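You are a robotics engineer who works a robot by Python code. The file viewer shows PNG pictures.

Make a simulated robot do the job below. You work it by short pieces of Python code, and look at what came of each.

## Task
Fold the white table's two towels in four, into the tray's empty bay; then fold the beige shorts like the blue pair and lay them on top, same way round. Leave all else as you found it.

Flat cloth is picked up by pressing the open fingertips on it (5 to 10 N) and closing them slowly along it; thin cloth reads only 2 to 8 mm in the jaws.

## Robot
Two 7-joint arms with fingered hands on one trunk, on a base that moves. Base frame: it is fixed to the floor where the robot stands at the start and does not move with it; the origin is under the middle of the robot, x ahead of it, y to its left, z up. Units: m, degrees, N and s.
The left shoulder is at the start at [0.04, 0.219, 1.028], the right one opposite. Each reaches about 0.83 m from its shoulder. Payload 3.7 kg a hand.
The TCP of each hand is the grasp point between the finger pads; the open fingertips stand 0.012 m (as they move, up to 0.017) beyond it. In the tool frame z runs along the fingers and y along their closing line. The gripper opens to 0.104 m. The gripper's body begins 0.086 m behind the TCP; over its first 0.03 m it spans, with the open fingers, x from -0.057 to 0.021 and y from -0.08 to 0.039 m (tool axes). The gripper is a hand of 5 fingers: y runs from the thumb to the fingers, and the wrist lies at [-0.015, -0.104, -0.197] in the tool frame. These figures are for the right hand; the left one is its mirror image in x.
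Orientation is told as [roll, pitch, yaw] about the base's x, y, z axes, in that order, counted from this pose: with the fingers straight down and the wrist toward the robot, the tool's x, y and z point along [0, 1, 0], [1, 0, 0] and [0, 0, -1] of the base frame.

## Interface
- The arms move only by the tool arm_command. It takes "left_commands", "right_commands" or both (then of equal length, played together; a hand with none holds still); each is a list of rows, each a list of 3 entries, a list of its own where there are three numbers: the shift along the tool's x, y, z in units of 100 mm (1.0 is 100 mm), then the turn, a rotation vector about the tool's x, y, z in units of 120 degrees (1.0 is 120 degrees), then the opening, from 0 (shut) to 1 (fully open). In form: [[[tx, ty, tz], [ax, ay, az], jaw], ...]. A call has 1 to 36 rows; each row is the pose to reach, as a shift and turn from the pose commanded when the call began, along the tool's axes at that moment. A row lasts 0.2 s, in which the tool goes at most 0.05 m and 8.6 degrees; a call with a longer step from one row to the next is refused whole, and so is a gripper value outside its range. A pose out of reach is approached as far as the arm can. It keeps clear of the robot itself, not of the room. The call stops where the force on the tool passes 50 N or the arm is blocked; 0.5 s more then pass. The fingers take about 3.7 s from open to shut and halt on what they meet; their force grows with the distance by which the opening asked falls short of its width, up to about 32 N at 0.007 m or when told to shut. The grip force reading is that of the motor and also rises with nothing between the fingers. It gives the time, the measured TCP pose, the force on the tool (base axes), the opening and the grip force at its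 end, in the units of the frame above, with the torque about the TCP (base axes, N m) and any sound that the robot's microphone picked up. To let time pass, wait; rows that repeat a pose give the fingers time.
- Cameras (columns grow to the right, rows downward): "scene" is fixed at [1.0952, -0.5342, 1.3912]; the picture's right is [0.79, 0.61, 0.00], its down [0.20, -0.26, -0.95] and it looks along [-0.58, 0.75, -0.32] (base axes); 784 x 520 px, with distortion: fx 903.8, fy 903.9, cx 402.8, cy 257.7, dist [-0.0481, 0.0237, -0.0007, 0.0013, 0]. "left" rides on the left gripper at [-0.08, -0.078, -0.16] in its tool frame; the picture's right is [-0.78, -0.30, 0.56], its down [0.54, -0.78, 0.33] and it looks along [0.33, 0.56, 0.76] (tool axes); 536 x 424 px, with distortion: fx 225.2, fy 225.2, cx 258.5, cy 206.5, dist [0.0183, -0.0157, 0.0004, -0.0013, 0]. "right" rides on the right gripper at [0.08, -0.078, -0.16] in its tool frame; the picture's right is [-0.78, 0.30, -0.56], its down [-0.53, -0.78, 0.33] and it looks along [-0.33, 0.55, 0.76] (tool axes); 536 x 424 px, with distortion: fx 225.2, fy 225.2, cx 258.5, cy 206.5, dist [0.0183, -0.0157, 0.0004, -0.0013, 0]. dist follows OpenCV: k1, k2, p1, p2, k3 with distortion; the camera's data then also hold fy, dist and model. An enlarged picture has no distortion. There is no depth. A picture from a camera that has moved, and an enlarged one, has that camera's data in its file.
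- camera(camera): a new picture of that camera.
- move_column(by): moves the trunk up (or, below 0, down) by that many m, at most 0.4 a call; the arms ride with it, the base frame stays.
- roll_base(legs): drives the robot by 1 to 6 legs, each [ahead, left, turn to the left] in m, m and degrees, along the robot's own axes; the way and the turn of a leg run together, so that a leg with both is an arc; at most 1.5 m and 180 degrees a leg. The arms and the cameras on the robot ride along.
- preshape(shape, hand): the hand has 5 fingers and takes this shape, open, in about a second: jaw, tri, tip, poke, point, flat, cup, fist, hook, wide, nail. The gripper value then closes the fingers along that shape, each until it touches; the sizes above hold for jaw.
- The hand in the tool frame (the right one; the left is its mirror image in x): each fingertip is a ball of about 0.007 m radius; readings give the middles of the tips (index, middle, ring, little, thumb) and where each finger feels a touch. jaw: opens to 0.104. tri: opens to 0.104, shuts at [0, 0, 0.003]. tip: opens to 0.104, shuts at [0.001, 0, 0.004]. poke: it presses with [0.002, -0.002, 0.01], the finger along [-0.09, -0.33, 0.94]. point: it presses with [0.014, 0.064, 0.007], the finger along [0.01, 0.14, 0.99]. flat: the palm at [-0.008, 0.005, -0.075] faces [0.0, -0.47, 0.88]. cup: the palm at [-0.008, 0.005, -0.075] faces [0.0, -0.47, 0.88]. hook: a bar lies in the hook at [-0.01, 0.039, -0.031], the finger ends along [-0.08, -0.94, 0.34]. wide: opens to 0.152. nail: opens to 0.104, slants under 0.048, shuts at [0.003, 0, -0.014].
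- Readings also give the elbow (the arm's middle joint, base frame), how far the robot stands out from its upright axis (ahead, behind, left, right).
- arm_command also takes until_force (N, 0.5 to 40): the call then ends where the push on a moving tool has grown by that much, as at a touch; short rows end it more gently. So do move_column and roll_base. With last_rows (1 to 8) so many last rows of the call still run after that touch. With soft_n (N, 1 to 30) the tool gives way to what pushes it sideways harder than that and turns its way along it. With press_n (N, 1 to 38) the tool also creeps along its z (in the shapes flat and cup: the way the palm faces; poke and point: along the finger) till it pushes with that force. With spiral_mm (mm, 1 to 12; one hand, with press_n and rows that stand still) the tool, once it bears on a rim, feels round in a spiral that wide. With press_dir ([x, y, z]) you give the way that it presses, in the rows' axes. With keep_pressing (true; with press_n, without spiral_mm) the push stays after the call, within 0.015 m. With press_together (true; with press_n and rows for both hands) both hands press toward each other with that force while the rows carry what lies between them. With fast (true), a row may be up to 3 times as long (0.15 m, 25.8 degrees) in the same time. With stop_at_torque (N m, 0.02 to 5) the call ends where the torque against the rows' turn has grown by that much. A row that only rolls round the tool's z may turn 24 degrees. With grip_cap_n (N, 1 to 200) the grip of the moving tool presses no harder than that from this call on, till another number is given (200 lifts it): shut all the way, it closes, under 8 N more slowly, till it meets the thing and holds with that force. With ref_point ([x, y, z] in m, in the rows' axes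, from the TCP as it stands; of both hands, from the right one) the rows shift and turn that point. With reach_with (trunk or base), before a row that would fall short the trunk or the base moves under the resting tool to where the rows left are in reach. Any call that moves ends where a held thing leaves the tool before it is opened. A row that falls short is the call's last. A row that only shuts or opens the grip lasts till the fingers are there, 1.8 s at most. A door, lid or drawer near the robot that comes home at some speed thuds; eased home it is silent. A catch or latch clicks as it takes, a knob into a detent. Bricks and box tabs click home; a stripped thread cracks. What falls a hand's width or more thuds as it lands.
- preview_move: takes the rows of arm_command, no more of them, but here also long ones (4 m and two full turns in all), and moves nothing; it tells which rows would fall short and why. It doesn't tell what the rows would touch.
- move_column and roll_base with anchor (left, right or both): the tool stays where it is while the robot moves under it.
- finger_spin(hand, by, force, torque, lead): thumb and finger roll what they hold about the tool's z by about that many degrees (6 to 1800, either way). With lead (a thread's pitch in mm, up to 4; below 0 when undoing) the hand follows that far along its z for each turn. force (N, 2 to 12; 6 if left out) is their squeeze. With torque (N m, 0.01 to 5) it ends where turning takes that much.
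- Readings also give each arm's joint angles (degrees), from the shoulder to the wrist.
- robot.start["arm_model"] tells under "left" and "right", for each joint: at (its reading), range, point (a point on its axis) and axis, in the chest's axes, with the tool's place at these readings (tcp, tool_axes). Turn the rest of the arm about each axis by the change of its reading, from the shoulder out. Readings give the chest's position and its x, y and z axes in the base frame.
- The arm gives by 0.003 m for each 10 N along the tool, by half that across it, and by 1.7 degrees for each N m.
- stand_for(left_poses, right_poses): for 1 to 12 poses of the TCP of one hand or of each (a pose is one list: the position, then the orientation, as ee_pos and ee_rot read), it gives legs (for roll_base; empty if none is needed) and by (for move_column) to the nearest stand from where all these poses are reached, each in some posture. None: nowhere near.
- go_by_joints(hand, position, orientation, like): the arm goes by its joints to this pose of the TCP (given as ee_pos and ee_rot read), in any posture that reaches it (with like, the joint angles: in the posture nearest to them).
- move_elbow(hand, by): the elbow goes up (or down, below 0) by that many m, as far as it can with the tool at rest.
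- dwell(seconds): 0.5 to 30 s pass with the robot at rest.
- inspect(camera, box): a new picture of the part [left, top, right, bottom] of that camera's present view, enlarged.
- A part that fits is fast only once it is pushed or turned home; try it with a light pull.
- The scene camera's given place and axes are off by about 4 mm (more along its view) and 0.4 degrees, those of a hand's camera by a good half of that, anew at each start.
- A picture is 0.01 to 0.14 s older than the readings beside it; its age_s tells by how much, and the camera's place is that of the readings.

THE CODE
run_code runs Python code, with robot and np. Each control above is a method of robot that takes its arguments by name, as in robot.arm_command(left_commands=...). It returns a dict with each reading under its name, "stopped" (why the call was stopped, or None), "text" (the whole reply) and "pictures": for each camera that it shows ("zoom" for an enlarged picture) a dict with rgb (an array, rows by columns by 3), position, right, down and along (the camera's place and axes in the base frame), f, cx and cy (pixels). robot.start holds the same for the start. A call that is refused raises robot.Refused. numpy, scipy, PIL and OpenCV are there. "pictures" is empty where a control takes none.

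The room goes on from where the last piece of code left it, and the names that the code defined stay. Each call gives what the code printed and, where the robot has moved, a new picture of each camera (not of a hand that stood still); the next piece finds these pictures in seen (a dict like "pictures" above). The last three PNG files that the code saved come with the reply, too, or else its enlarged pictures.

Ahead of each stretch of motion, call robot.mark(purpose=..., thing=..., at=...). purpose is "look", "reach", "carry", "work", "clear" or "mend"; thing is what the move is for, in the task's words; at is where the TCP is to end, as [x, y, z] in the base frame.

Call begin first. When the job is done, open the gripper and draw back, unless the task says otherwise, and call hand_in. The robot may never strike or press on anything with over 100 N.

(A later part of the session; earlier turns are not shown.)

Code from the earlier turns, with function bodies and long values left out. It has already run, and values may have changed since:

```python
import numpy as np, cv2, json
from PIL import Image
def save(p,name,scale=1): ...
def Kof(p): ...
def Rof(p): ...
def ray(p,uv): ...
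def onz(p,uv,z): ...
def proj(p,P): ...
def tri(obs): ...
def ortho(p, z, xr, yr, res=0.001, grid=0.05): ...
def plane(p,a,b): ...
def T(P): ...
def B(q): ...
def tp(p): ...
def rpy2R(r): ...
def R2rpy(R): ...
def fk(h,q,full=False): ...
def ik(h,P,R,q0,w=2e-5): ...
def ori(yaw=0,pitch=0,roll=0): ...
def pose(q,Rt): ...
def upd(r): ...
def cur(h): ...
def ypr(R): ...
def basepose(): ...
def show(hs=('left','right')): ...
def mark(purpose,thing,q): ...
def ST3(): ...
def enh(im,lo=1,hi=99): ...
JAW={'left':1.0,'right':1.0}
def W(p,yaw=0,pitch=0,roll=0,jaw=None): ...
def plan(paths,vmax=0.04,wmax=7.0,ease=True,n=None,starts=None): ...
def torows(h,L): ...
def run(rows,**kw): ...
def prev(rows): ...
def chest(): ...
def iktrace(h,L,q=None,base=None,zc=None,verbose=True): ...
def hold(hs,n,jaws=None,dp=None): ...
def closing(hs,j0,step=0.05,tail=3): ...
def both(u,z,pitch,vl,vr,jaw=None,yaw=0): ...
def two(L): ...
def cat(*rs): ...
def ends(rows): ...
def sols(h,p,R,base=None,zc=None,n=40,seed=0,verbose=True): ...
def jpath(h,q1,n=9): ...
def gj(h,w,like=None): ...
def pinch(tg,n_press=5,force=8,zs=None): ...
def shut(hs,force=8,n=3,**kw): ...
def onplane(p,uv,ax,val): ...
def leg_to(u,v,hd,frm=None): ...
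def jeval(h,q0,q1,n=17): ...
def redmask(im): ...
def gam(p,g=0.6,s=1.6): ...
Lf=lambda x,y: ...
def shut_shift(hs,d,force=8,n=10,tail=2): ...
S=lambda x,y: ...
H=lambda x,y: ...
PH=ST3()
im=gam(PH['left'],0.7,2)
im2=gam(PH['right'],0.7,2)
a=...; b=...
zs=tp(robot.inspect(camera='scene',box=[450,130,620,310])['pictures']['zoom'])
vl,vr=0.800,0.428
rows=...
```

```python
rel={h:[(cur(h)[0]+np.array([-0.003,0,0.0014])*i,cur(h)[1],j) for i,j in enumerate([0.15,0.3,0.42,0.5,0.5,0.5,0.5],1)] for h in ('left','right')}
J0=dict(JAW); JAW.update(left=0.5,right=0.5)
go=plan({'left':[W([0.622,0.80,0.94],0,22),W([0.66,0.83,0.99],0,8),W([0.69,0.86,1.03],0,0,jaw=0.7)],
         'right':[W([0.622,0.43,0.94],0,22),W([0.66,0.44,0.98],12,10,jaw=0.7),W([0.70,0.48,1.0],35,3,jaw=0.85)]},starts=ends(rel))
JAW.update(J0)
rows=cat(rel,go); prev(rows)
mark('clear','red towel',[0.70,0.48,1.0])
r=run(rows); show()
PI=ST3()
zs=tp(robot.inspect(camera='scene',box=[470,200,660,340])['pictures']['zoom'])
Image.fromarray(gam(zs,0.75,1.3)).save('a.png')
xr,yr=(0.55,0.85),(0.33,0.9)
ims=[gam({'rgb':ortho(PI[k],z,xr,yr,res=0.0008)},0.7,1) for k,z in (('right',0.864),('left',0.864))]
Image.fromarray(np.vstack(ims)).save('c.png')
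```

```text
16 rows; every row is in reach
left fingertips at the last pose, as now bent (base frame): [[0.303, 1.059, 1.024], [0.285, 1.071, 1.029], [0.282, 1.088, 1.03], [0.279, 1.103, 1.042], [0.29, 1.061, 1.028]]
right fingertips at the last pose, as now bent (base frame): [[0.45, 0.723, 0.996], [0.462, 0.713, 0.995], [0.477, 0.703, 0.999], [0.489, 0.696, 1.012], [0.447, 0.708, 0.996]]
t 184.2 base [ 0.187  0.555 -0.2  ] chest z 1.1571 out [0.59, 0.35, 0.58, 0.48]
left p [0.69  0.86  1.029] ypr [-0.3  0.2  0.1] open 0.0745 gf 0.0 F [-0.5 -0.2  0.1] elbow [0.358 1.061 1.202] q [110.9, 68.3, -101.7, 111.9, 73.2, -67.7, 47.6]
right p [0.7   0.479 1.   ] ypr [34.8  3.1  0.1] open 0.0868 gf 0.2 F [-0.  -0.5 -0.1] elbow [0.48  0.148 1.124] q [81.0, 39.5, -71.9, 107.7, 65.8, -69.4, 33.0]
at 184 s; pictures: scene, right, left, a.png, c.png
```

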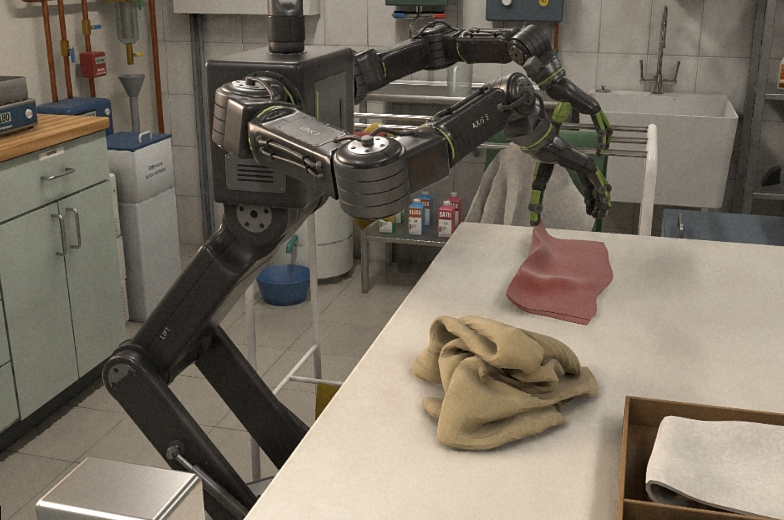

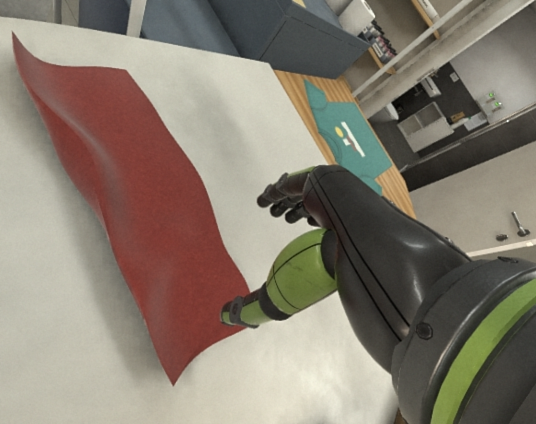

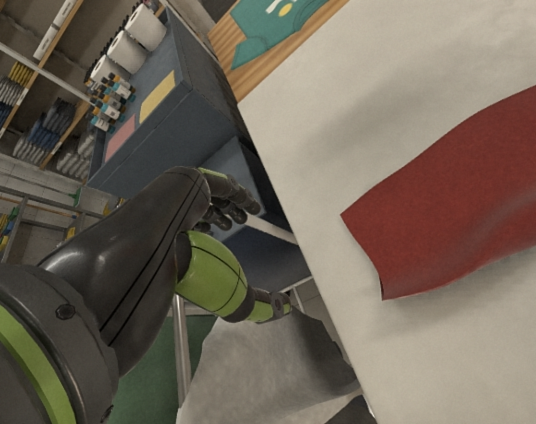

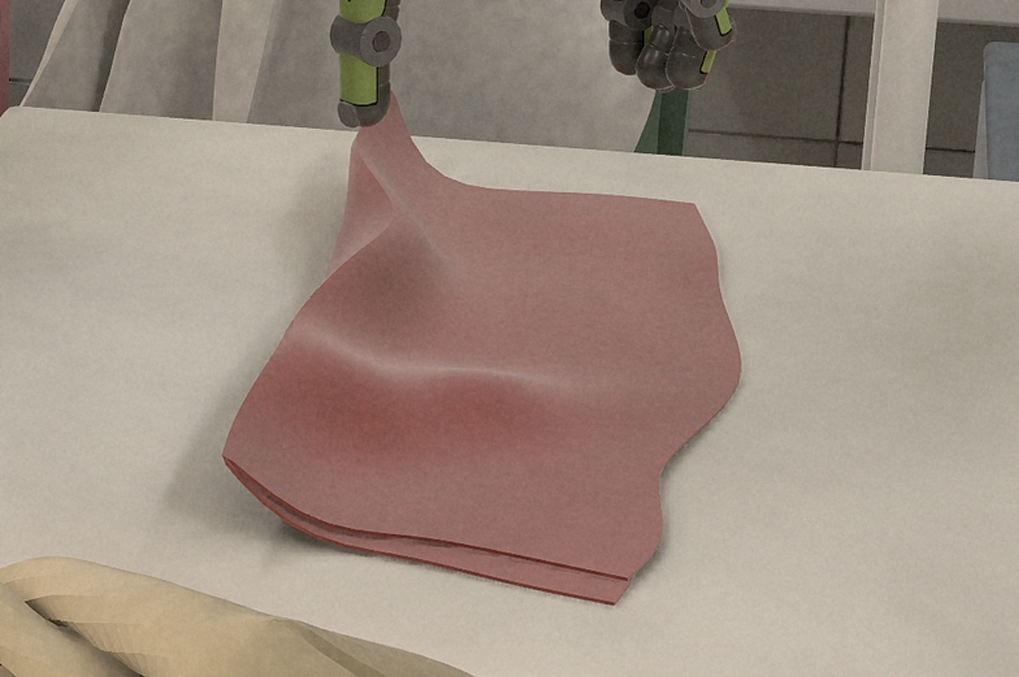

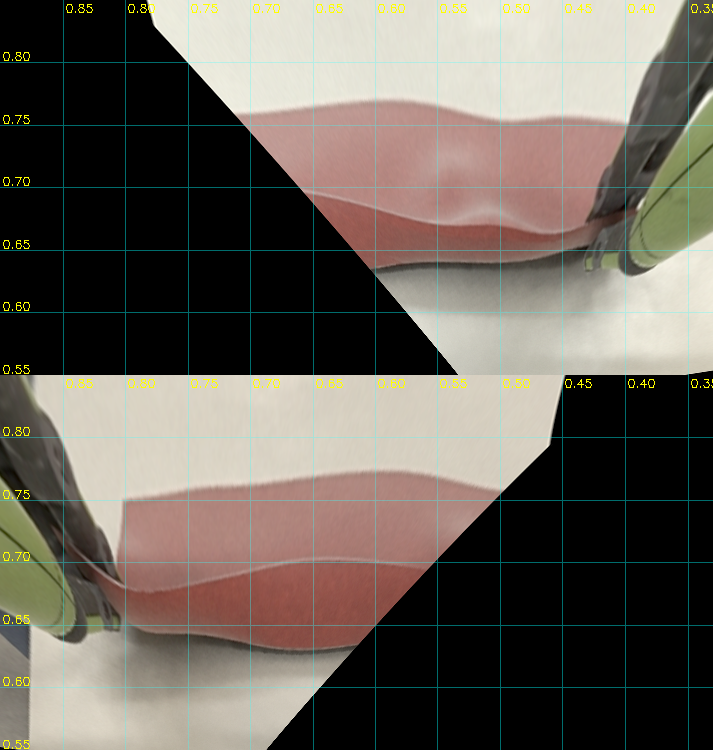

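```python
def snap(*ks): return {k:tp(robot.camera(camera=k)['pictures'][k]) for k in (ks or ('scene','left','right'))}
def zoom(k,box): return tp(robot.inspect(camera=k,box=box)['pictures']['zoom'])
def put(im,n): Image.fromarray(im).save(n+'.png')
PI=ST3()
ims=[gam({'rgb':ortho(PI[k],z,xr,yr,res=0.0008)},0.7,1) for k,z in (('right',0.864),('left',0.864))]
put(np.vstack(ims),'c')
```

```text
at 184 s; pictures: c.png
```

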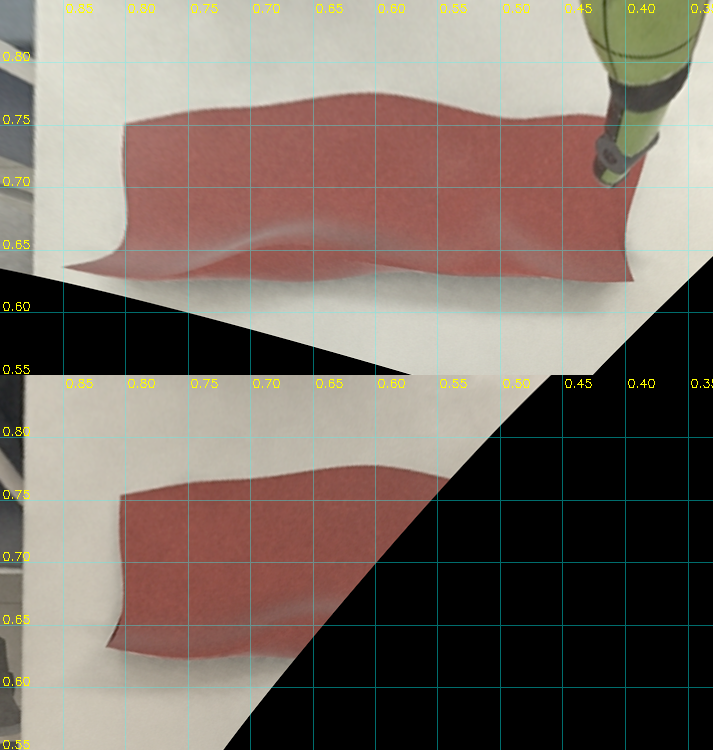

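```python
pc=np.array([0.696,0.596,0.875])
mark('reach','red towel',pc)
rows=plan({'right':[W([0.697,0.56,0.965],70,1,jaw=0.92),W(pc+[0,0,0.04],90,0,jaw=1.0)]},vmax=0.03)
r=run(rows)
mark('work','red towel',pc)
r=pinch({'right':(pc,ori(90))},force=10,n_press=5)
if r['right_wrist_force'][2]>7:
    r=run(hold(('right',),1,jaws=[0.5])); show(('right',)); print(r['right_fingertips'])
put(gam(zoom('scene',[490,215,650,325]),0.7,1.4),'a')
```

```text
t 189.3 base [ 0.187  0.555 -0.2  ] chest z 1.1563 out [0.58, 0.35, 0.58, 0.36]
right p [0.696 0.597 0.869] ypr [89.9  0.9  0. ] open 0.0965 gf 0.1 F [-0.5 -1.5  9.6] elbow [0.519 0.264 1.057] q [70.3, 16.1, -74.8, 72.8, 93.3, -63.2, -41.9]
t 190.9 base [ 0.187  0.555 -0.2  ] chest z 1.1564 out [0.58, 0.35, 0.58, 0.36]
right p [0.696 0.599 0.869] ypr [90.   0.6  0. ] open 0.0295 gf 11.6 F [0.2 1.9 8.1] elbow [0.52  0.266 1.058] q [70.4, 15.8, -74.9, 72.6, 93.2, -63.3, -41.8]
[[0.0058, 0.0112, 0.001], [-0.0108, 0.0223, 0.0017], [-0.0285, 0.0209, 0.0002], [-0.0423, 0.0229, -0.0122], [0.0012, -0.0066, -0.0024]]
at 191 s; pictures: scene, right, a.png
```

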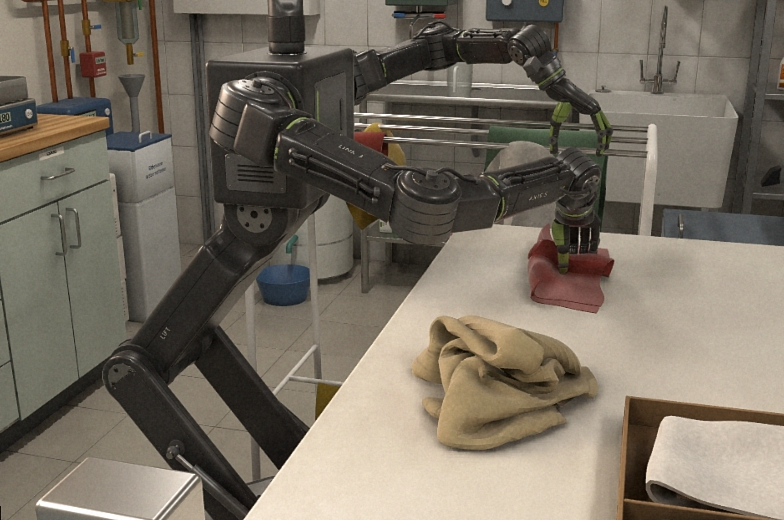

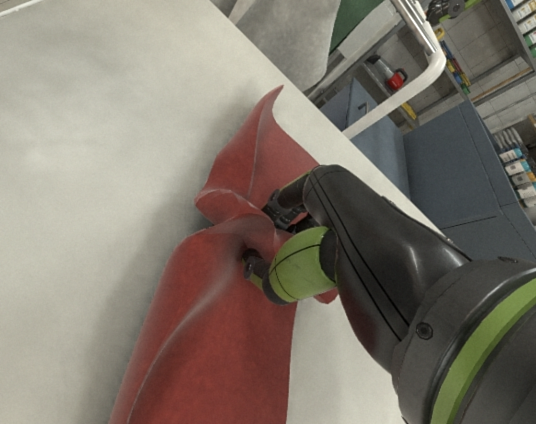

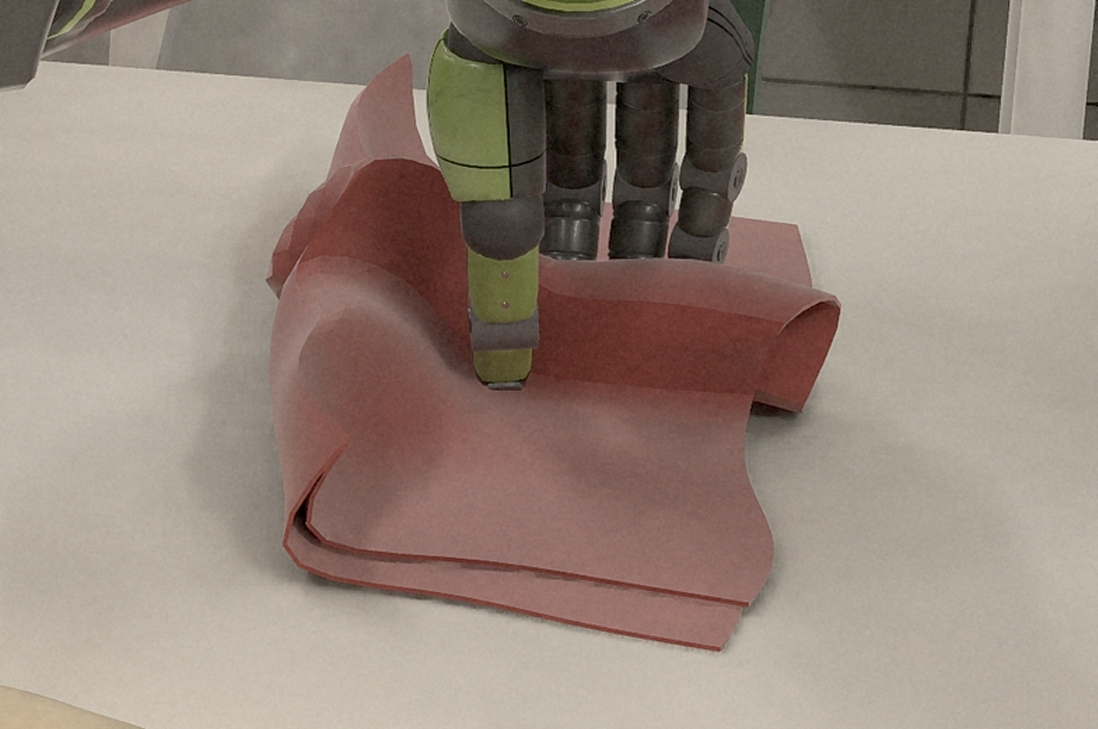

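```python
r=run(hold(('right',),2,jaws=[0,0])); show(('right',)); print(r['right_fingertips'])
mark('carry','red towel',[0.696,0.598,0.925])
r=run(plan({'right':[W([0.696,0.598,0.925],90)]},vmax=0.012)); show(('right',)); print(r['right_fingertips'])
put(gam(zoom('scene',[490,200,660,325]),0.65,1.4),'a')
put(gam(zoom('left',[310,110,536,340]),0.65,1.6),'b')
```

```text
t 192.9 base [ 0.187  0.555 -0.2  ] chest z 1.1562 out [0.58, 0.35, 0.58, 0.36]
right p [0.696 0.599 0.871] ypr [90.   0.7  0.1] open 0.004 gf 32.2 F [ 1.4  3.1 13.3] elbow [0.52  0.266 1.059] q [70.6, 15.8, -74.8, 72.5, 93.5, -63.5, -41.8]
[[0.0061, 0.0035, 0.0039], [-0.0114, 0.0093, 0.0029], [-0.0273, 0.0043, 0.0003], [-0.0419, 0.0038, -0.0119], [-0.0003, -0.0144, 0.0019]]
t 194.6 base [ 0.187  0.555 -0.2  ] chest z 1.1563 out [0.58, 0.35, 0.58, 0.36]
right p [0.696 0.596 0.917] ypr [89.9 -0.5  0. ] open 0.0 gf 31.8 F [-0.  -0.3 -0.6] elbow [0.526 0.264 1.082] q [74.9, 16.2, -73.0, 75.0, 94.0, -68.1, -37.5]
[[0.0066, 0.0025, 0.0032], [-0.0087, 0.0069, 0.0042], [-0.0268, 0.0029, -0.0014], [-0.0424, 0.0023, -0.0119], [0.0011, -0.0141, 0.0026]]
at 195 s; pictures: scene, right, a.png, b.png
```

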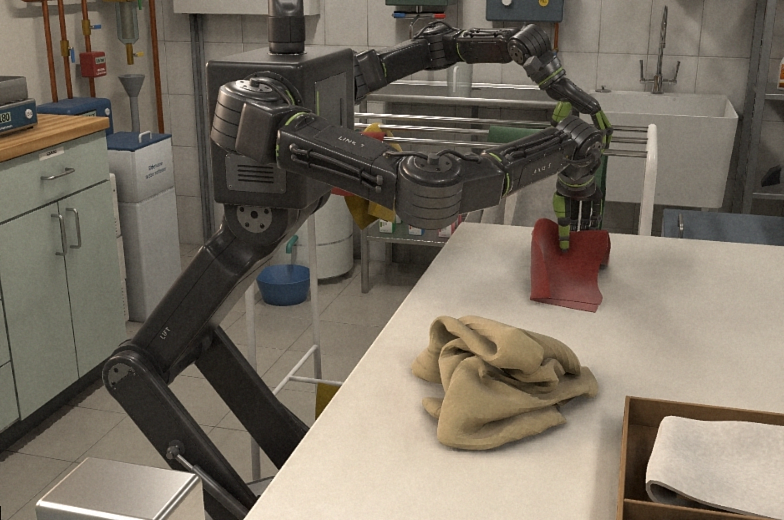

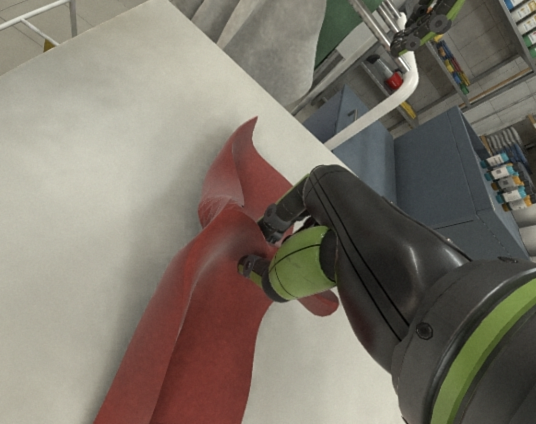

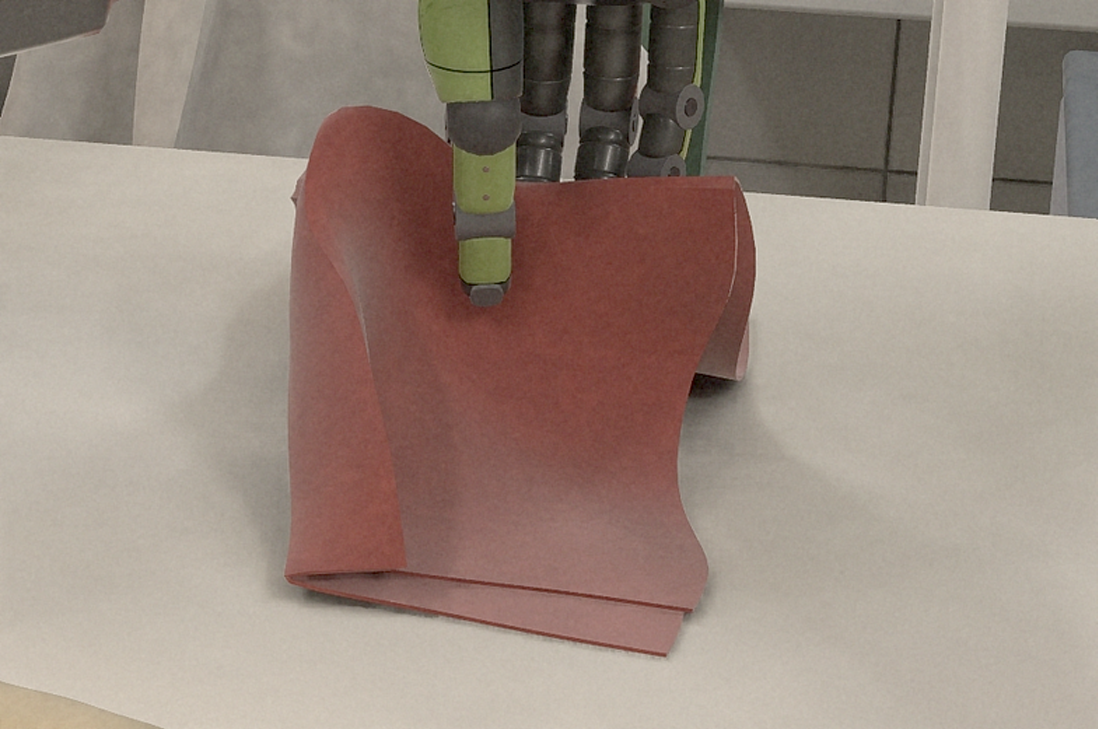

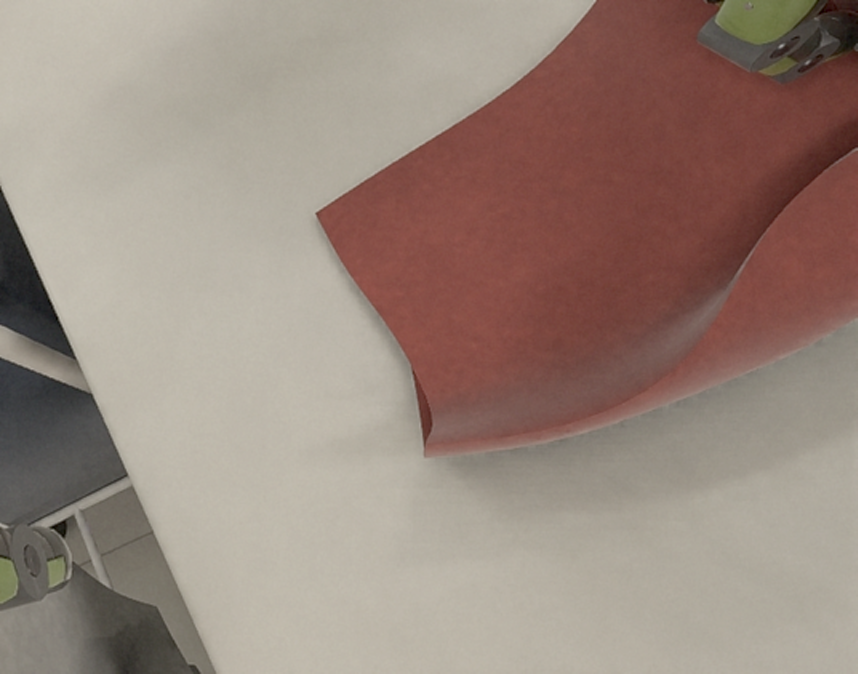

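```python
mark('carry','red towel',[0.68,0.58,1.10])
r=run(plan({'right':[W([0.68,0.58,1.10],90)]},vmax=0.02)); show(('right',)); print(r['right_fingertips'])
put(gam(zoom('scene',[480,110,660,300]),0.65,1.5),'a')
put(gam(zoom('right',[60,120,360,380]),0.65,1.8),'b')
```

```text
t 197.1 base [ 0.187  0.555 -0.2  ] chest z 1.1612 out [0.58, 0.34, 0.58, 0.37]
right p [0.681 0.58  1.101] ypr [89.8 -0.1  0.1] open 0.0 gf 31.6 F [ 0.3 -0.  -0.7] elbow [0.534 0.258 1.179] q [91.7, 17.1, -65.5, 75.8, 104.0, -82.5, -29.1]
[[0.0066, 0.0025, 0.0032], [-0.0087, 0.0069, 0.0042], [-0.0268, 0.0029, -0.0014], [-0.0424, 0.0023, -0.0119], [0.0011, -0.0141, 0.0026]]
at 198 s; pictures: scene, right, a.png, b.png
```

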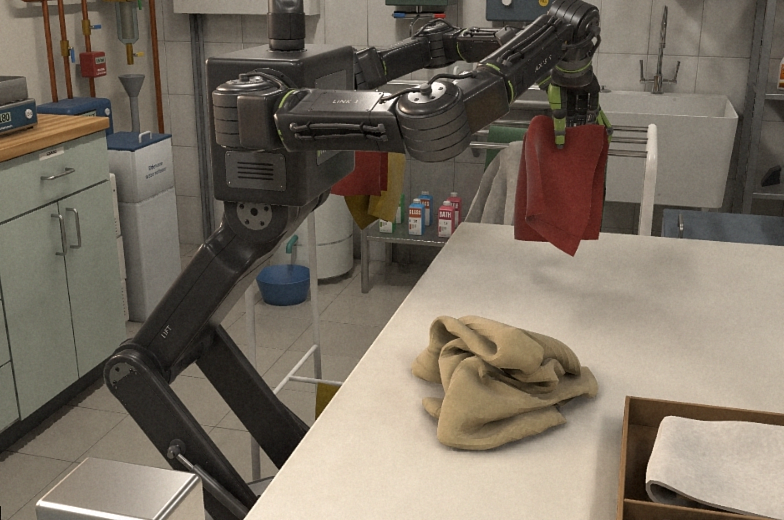

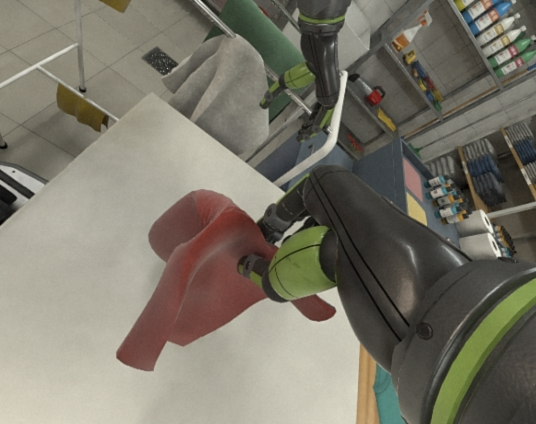

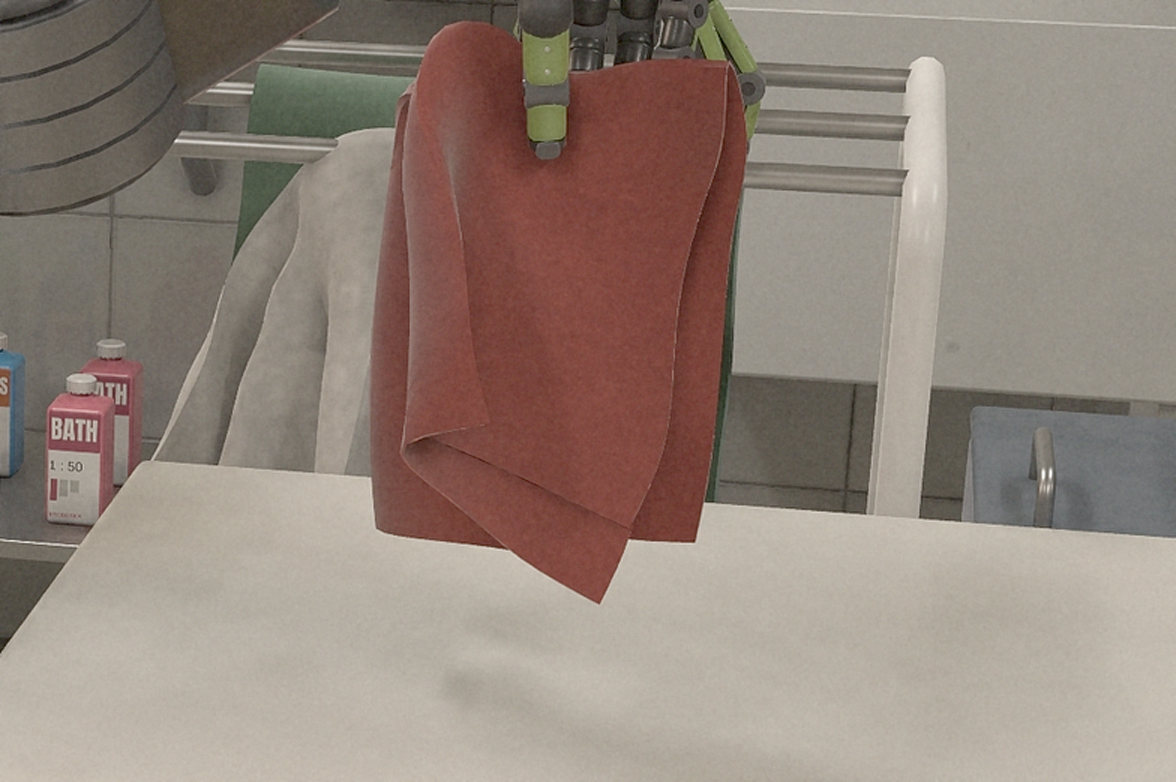

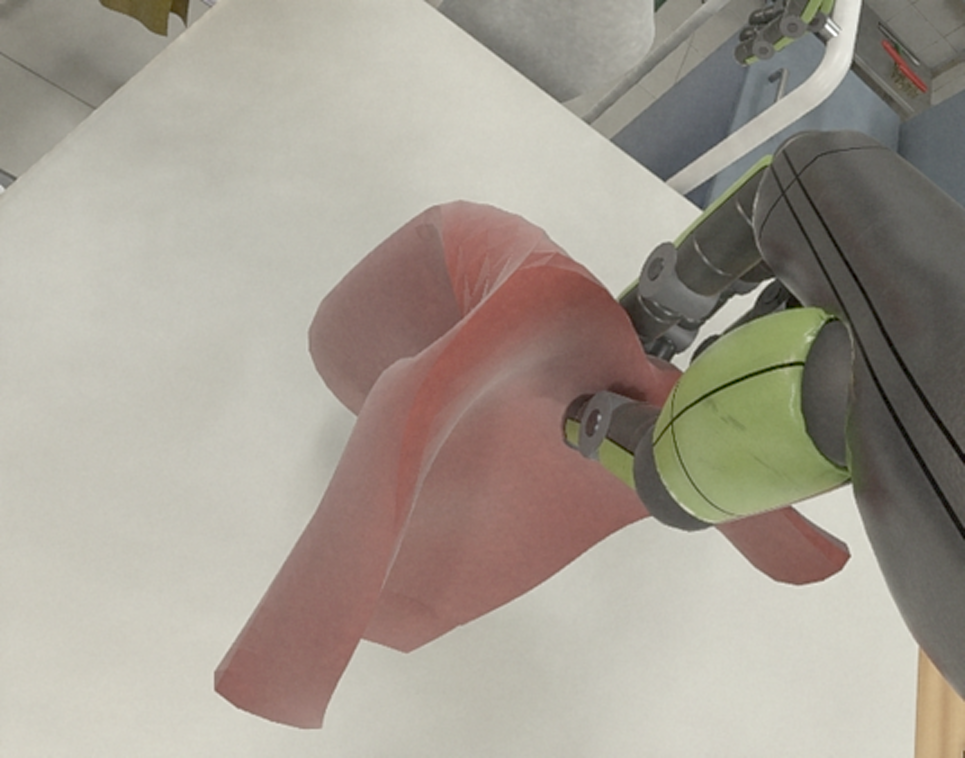

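```python
zs=zoom('scene',[480,110,660,300]); zr=zoom('right',[60,120,360,380])
S=lambda x,y:(x/1.5,y/1.5); H=lambda x,y:(x/1.8,y/1.8)
for n,a,b in (('curl',(405,447),(215,685)),('lip',(486,428),(322,728)),('tip',(599,603),(408,652)),('outer corner',(632,528),(468,625)),('back near',(378,528),(310,345)),('far top',(733,65),(848,555))):
    print(n,tri([(zs,S(*a)),(zr,H(*b))]))
print([onplane(zs,S(696,542),1,v) for v in (0.57,0.59,0.61)])
L=snap('left')['left']; put(gam(L,0.7,1.5),'a')
```

```text
curl (array([0.639, 0.471, 0.983]), [0.002732798925634938, 0.0027327989256351135])
lip (array([0.672, 0.47 , 0.994]), [0.004466150259541405, 0.004466150259541224])
tip (array([0.717, 0.495, 0.918]), [0.003275891023313848, 0.0032758910233139336])
outer corner (array([0.727, 0.513, 0.945]), [0.0038673502375795726, 0.003867350237579691])
back near (array([0.612, 0.6  , 0.908]), [0.0003447365293357347, 0.0003447365293357468])
far top (array([0.751, 0.554, 1.126]), [0.0033109166855995998, 0.0033109166855994784])
[array([0.747, 0.57 , 0.922]), array([0.747, 0.59 , 0.916]), array([0.746, 0.61 , 0.909])]
at 201 s; pictures: a.png
```

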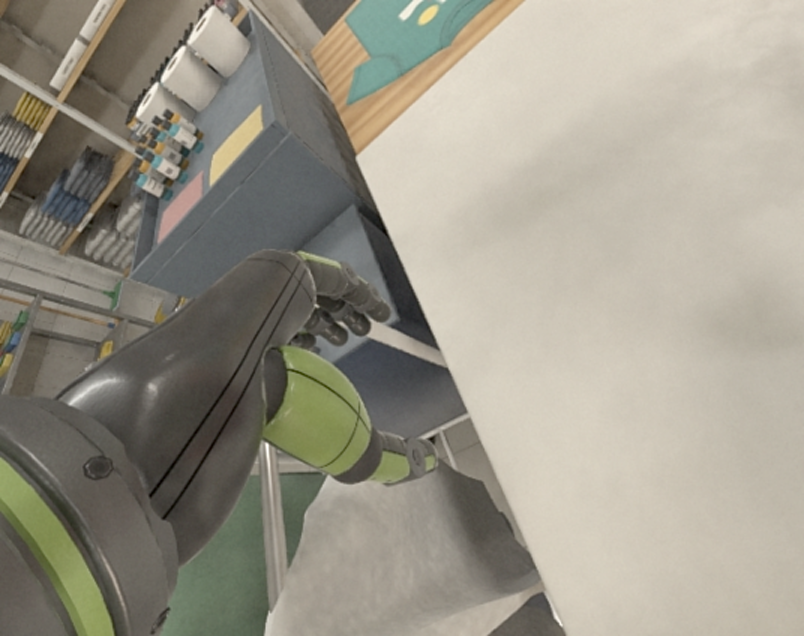

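```python
BAY2=(0.188,0.08,58)
path=[W([0.53,0.40,1.18],115,0),W([0.66,0.26,1.195],75,-3),W([0.78,0.10,1.18],35,-8),W([0.85,-0.05,1.125],0,-15),W([0.865,-0.05,1.088],0,-18),W([0.93,-0.05,1.05],0,-20),W([1.0,-0.05,0.99],0,-15),W([1.045,-0.05,0.93],0,-10)]
iktrace('right',path,base=BAY2)
mark('carry','red towel',[0.43,0.51,1.10])
r=upd(robot.roll_base(legs=[leg_to(*BAY2)])); show()
```

```text
right [0.53 0.4  1.18] [115.  -0.   0.] err 0.000 [100.  42. -61.  99. 101. -87.   5.] elb [0.69 0.09 1.21]
right [0.66  0.26  1.195] [75. -3.  0.] err 0.000 [ 105.   68.  -59.  109.   96. -100.   27.] elb [ 0.71 -0.05  1.21]
right [0.78 0.1  1.18] [35. -8.  0.] err 0.000 [ 106.   88.  -59.  105.   84. -113.   33.] elb [ 0.68 -0.15  1.18]
right [ 0.85  -0.05   1.125] [  0. -15.   0.] err 0.000 [ 102.  104.  -63.   94.   72. -113.   38.] elb [ 0.63 -0.22  1.16]
right [ 0.865 -0.05   1.088] [  0. -18.   0.] err 0.000 [ 100.  104.  -69.   90.   74. -107.   37.] elb [ 0.63 -0.22  1.16]
right [ 0.93 -0.05  1.05] [  0. -20.   0.] err 0.000 [ 97.  97. -73.  72.  73. -97.  29.] elb [ 0.66 -0.19  1.16]
right [ 1.   -0.05  0.99] [  0. -15.   0.] err 0.000 [ 91.  90. -80.  55.  75. -79.  23.] elb [ 0.67 -0.16  1.16]
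right [ 1.045 -0.05   0.93 ] [  0. -10.   0.] err 0.000 [ 81.  84. -84.  42.  83. -62.  18.] elb [ 0.69 -0.13  1.16]
t 204.0 base [ 0.178  0.092 57.4  ] chest z 1.1614 out [0.57, 0.34, 0.57, 0.38]
left p [0.19  0.674 1.031] ypr [57.5  0.1  0. ] open 0.0745 gf 0.1 F [-0.3 -0.3  0.5] elbow [-0.158  0.502  1.205] q [110.4, 68.2, -101.9, 111.7, 73.1, -67.3, 47.7]
right p [0.422 0.515 1.101] ypr [147.5  -0.    0.1] open 0.0 gf 31.8 F [-0.2 -0.4 -0.7] elbow [0.613 0.222 1.179] q [91.7, 16.9, -65.6, 75.5, 104.0, -82.5, -29.4]
at 204 s; pictures: scene, right, left
```

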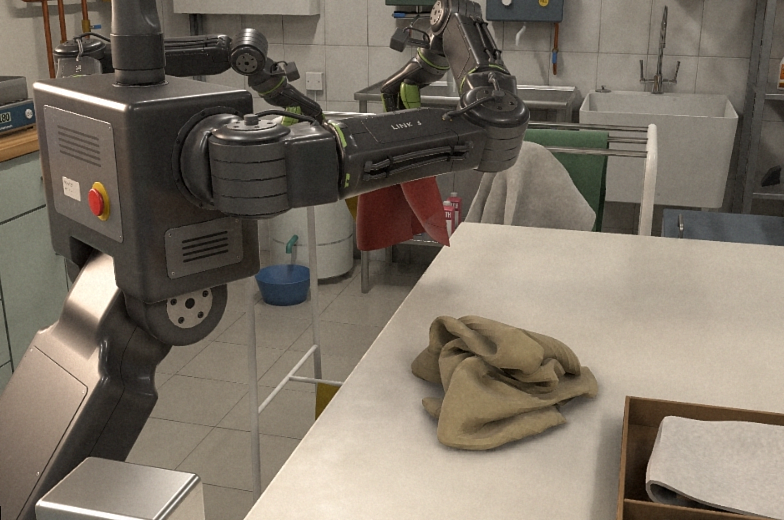

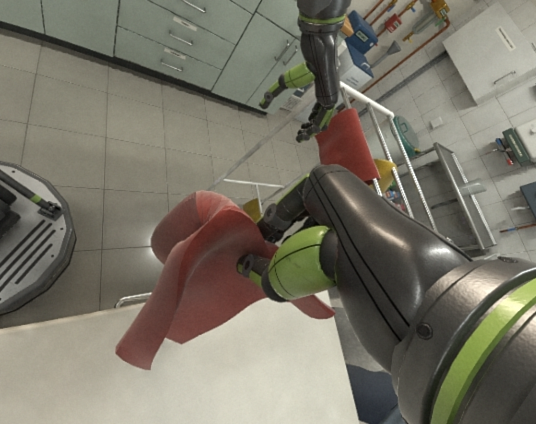

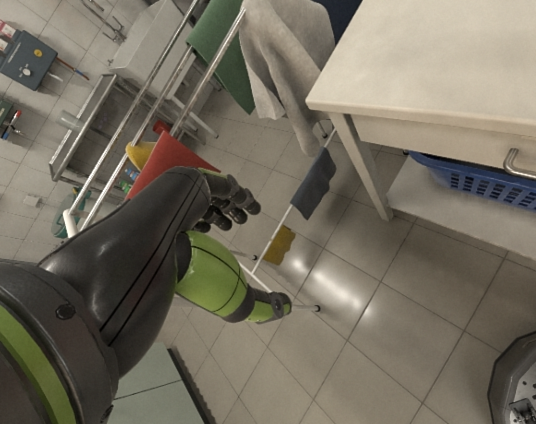

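```python
rows=plan({'right':[W([0.53,0.40,1.17],115,2),W([0.66,0.26,1.185],75,3),W([0.78,0.10,1.17],35,0),W([0.86,-0.05,1.125],0,-8)]},vmax=0.035,wmax=6)
rr=prev(rows)
mark('carry','red towel',[0.86,-0.05,1.125])
if 'every row is in reach' in rr['text']:
    r=run(rows); show(('right',))
    put(gam(zoom('scene',[540,230,784,520]),0.75,1.3),'a')
```

```text
29 rows; every row is in reach
right fingertips at the last pose, as now bent (base frame): [[0.807, 0.302, 1.122], [0.817, 0.289, 1.121], [0.82, 0.271, 1.127], [0.827, 0.258, 1.138], [0.794, 0.29, 1.125]]
t 214.5 base [ 0.178  0.092 57.3  ] chest z 1.1608 out [0.57, 0.35, 0.58, 0.71]
right p [ 0.858 -0.048  1.126] ypr [-0.  -7.7 -0.1] open 0.0 gf 31.8 F [-0.3  0.3  0.2] elbow [ 0.608 -0.222  1.161] q [98.6, 105.5, -61.4, 95.9, 69.5, -105.0, 37.7]
at 215 s; pictures: scene, right, a.png
```

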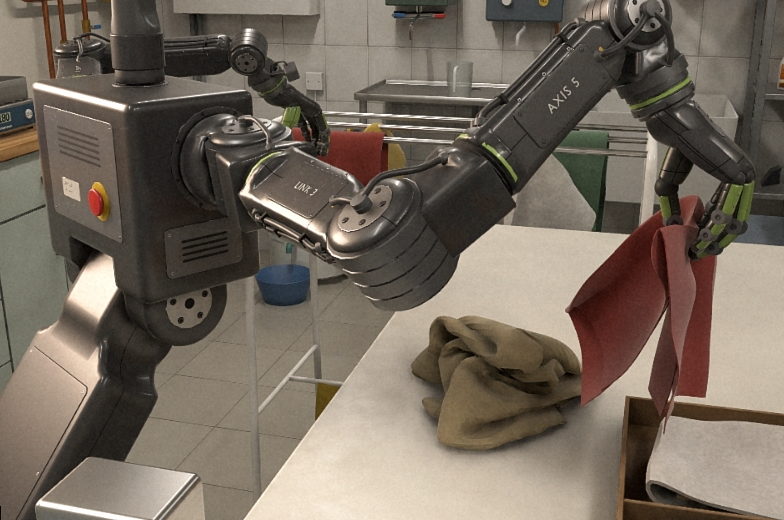

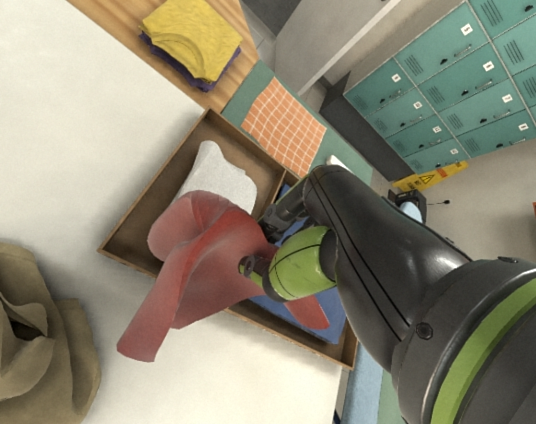

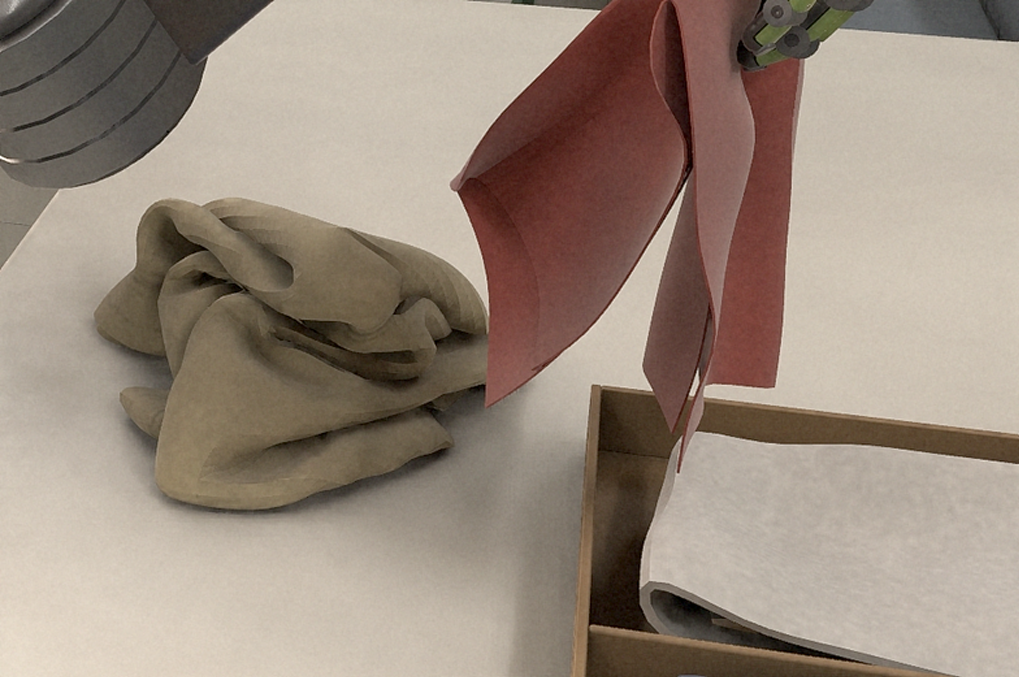

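```python
rows=plan({'right':[W([0.862,-0.05,1.088],0,-10),W([0.91,-0.05,1.072],0,-13),W([0.965,-0.05,1.038],0,-15),W([1.01,-0.05,0.988],0,-13),W([1.04,-0.05,0.925],0,-10)]},vmax=0.017,wmax=5)
rr=prev(rows)
mark('carry','red towel',[1.04,-0.05,0.925])
if 'every row is in reach' in rr['text']:
    r=run(rows); show(('right',))
    put(gam(zoom('scene',[600,340,784,520]),0.75,1.3),'a')
    put(gam(zoom('right',[30,150,360,424]),0.7,1.8),'b')
```

```text
20 rows; every row is in reach
right fingertips at the last pose, as now bent (base frame): [[0.973, 0.372, 0.92], [0.984, 0.359, 0.92], [0.988, 0.341, 0.925], [0.995, 0.328, 0.936], [0.961, 0.359, 0.924]]
t 219.6 base [ 0.178  0.092 57.3  ] chest z 1.161 out [0.58, 0.34, 0.58, 0.87]
right p [ 1.04  -0.05   0.924] ypr [ -0.  -10.4   0.2] open 0.0 gf 32.2 F [ 0.9 -0.5  1.9] elbow [ 0.681 -0.108  1.149] q [76.1, 81.1, -76.8, 36.1, 83.3, -61.9, 13.7]
at 220 s; pictures: scene, right, a.png, b.png
```

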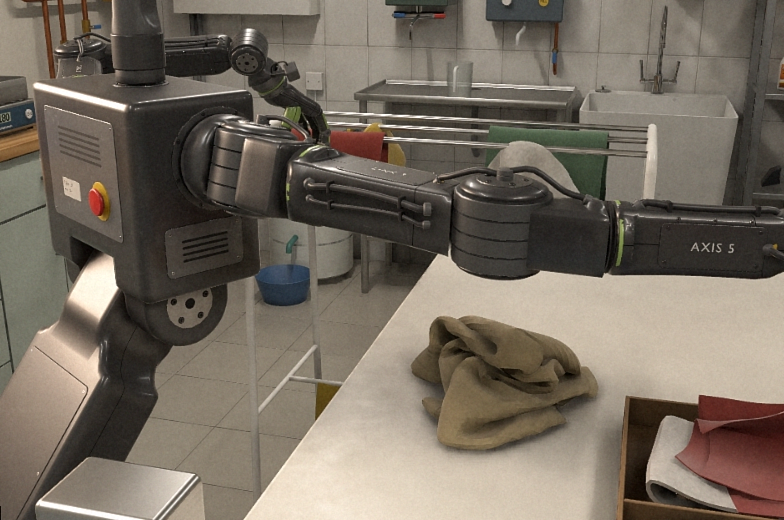

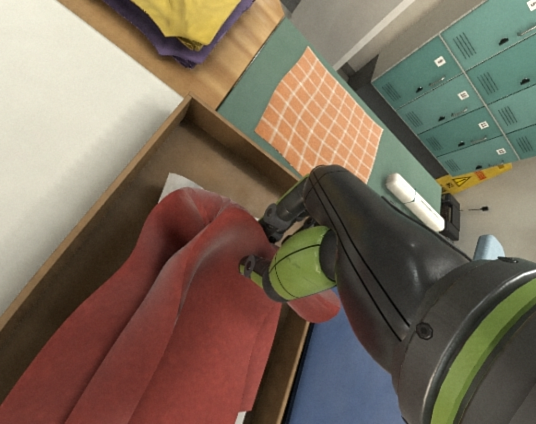

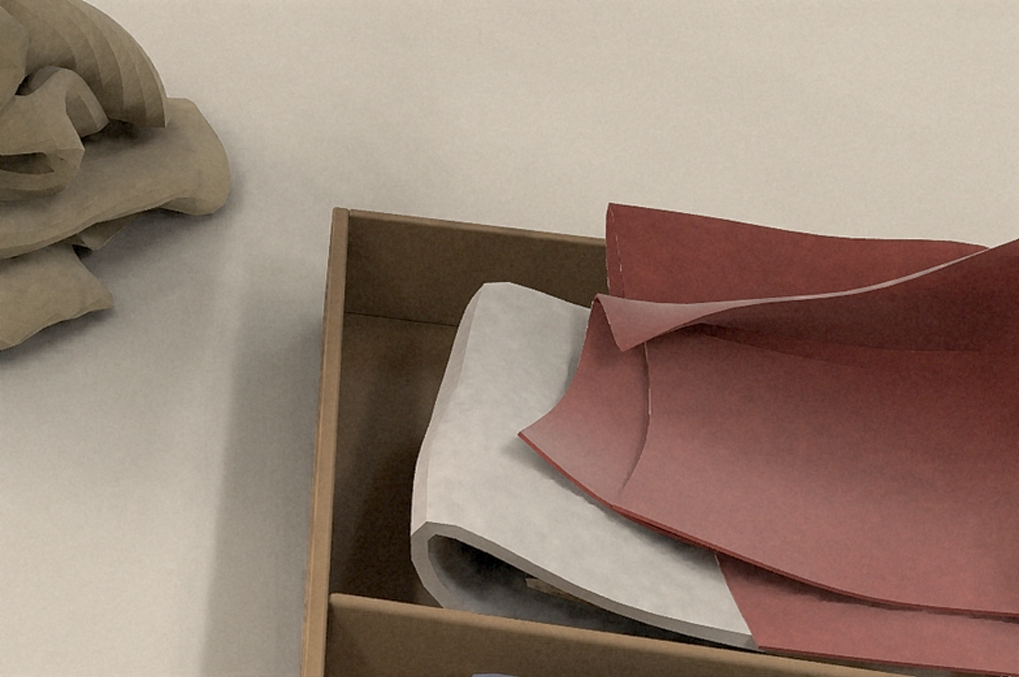

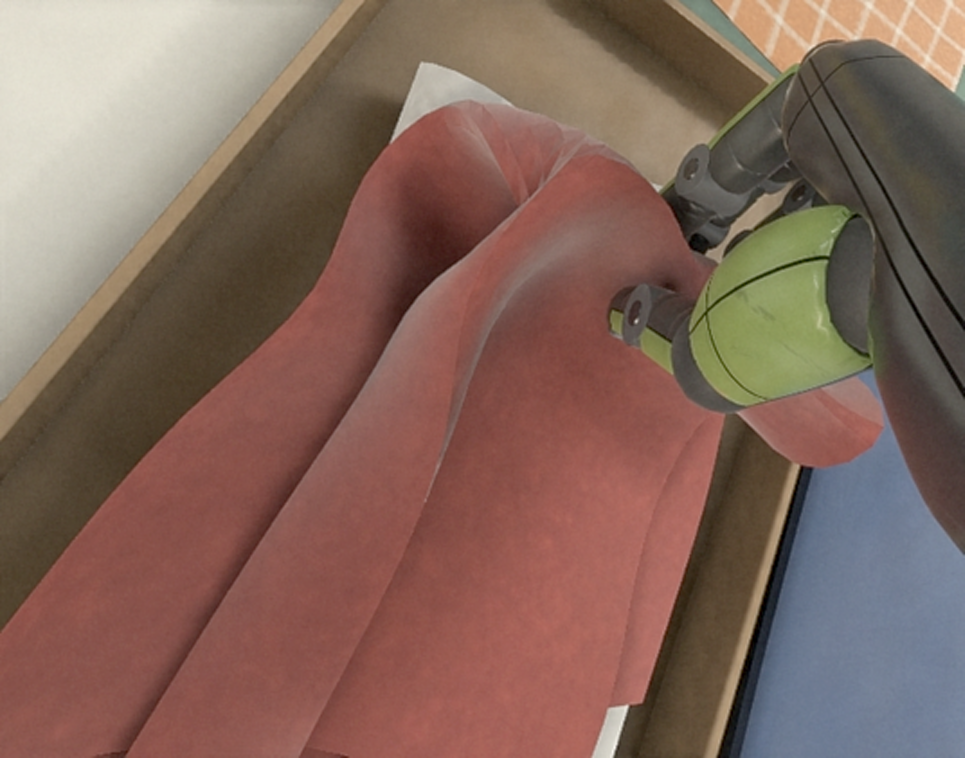

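```python
mark('clear','red towel',[0.97,-0.10,1.06])
rel={'right':[(np.array([1.04+du,-0.05,0.922+dz]),ori(0,pt),j) for du,dz,pt,j in [(0,0,-10,0.25),(0.003,0,-8,0.45),(0.01,0,-5,0.5),(0.018,0.002,-2,0.5),(0.026,0.006,0,0.5),(0.034,0.014,2,0.5),(0.04,0.028,4,0.5),(0.04,0.05,5,0.5)]]}
J0=dict(JAW); JAW.update(right=0.5)
go=plan({'right':[W([1.04,-0.07,1.02],0,2),W([0.97,-0.10,1.06],0,-3)]},starts=ends(rel),vmax=0.03)
JAW.update(J0)
rows=cat(rel,go); rr=prev(rows)
if 'every row is in reach' in rr['text']:
    r=run(rows); show(('right',))
    put(gam(zoom('scene',[600,340,784,520]),0.75,1.3),'a')
    put(gam(zoom('right',[40,110,320,380]),0.7,1.9),'b')
```

```text
14 rows; every row is in reach
right fingertips at the last pose, as now bent (base frame): [[0.929, 0.299, 1.056], [0.94, 0.286, 1.056], [0.943, 0.268, 1.061], [0.949, 0.254, 1.072], [0.917, 0.286, 1.058]]
t 223.5 base [ 0.178  0.092 57.3  ] chest z 1.1607 out [0.57, 0.35, 0.57, 0.84]
right p [ 0.969 -0.1    1.06 ] ypr [-0.3 -2.7 -0.1] open 0.0519 gf 0.0 F [-0.1  0.1  0.2] elbow [ 0.614 -0.215  1.168] q [89.7, 104.1, -69.5, 73.3, 69.4, -78.1, 24.7]
at 223 s; pictures: scene, right, a.png, b.png
```

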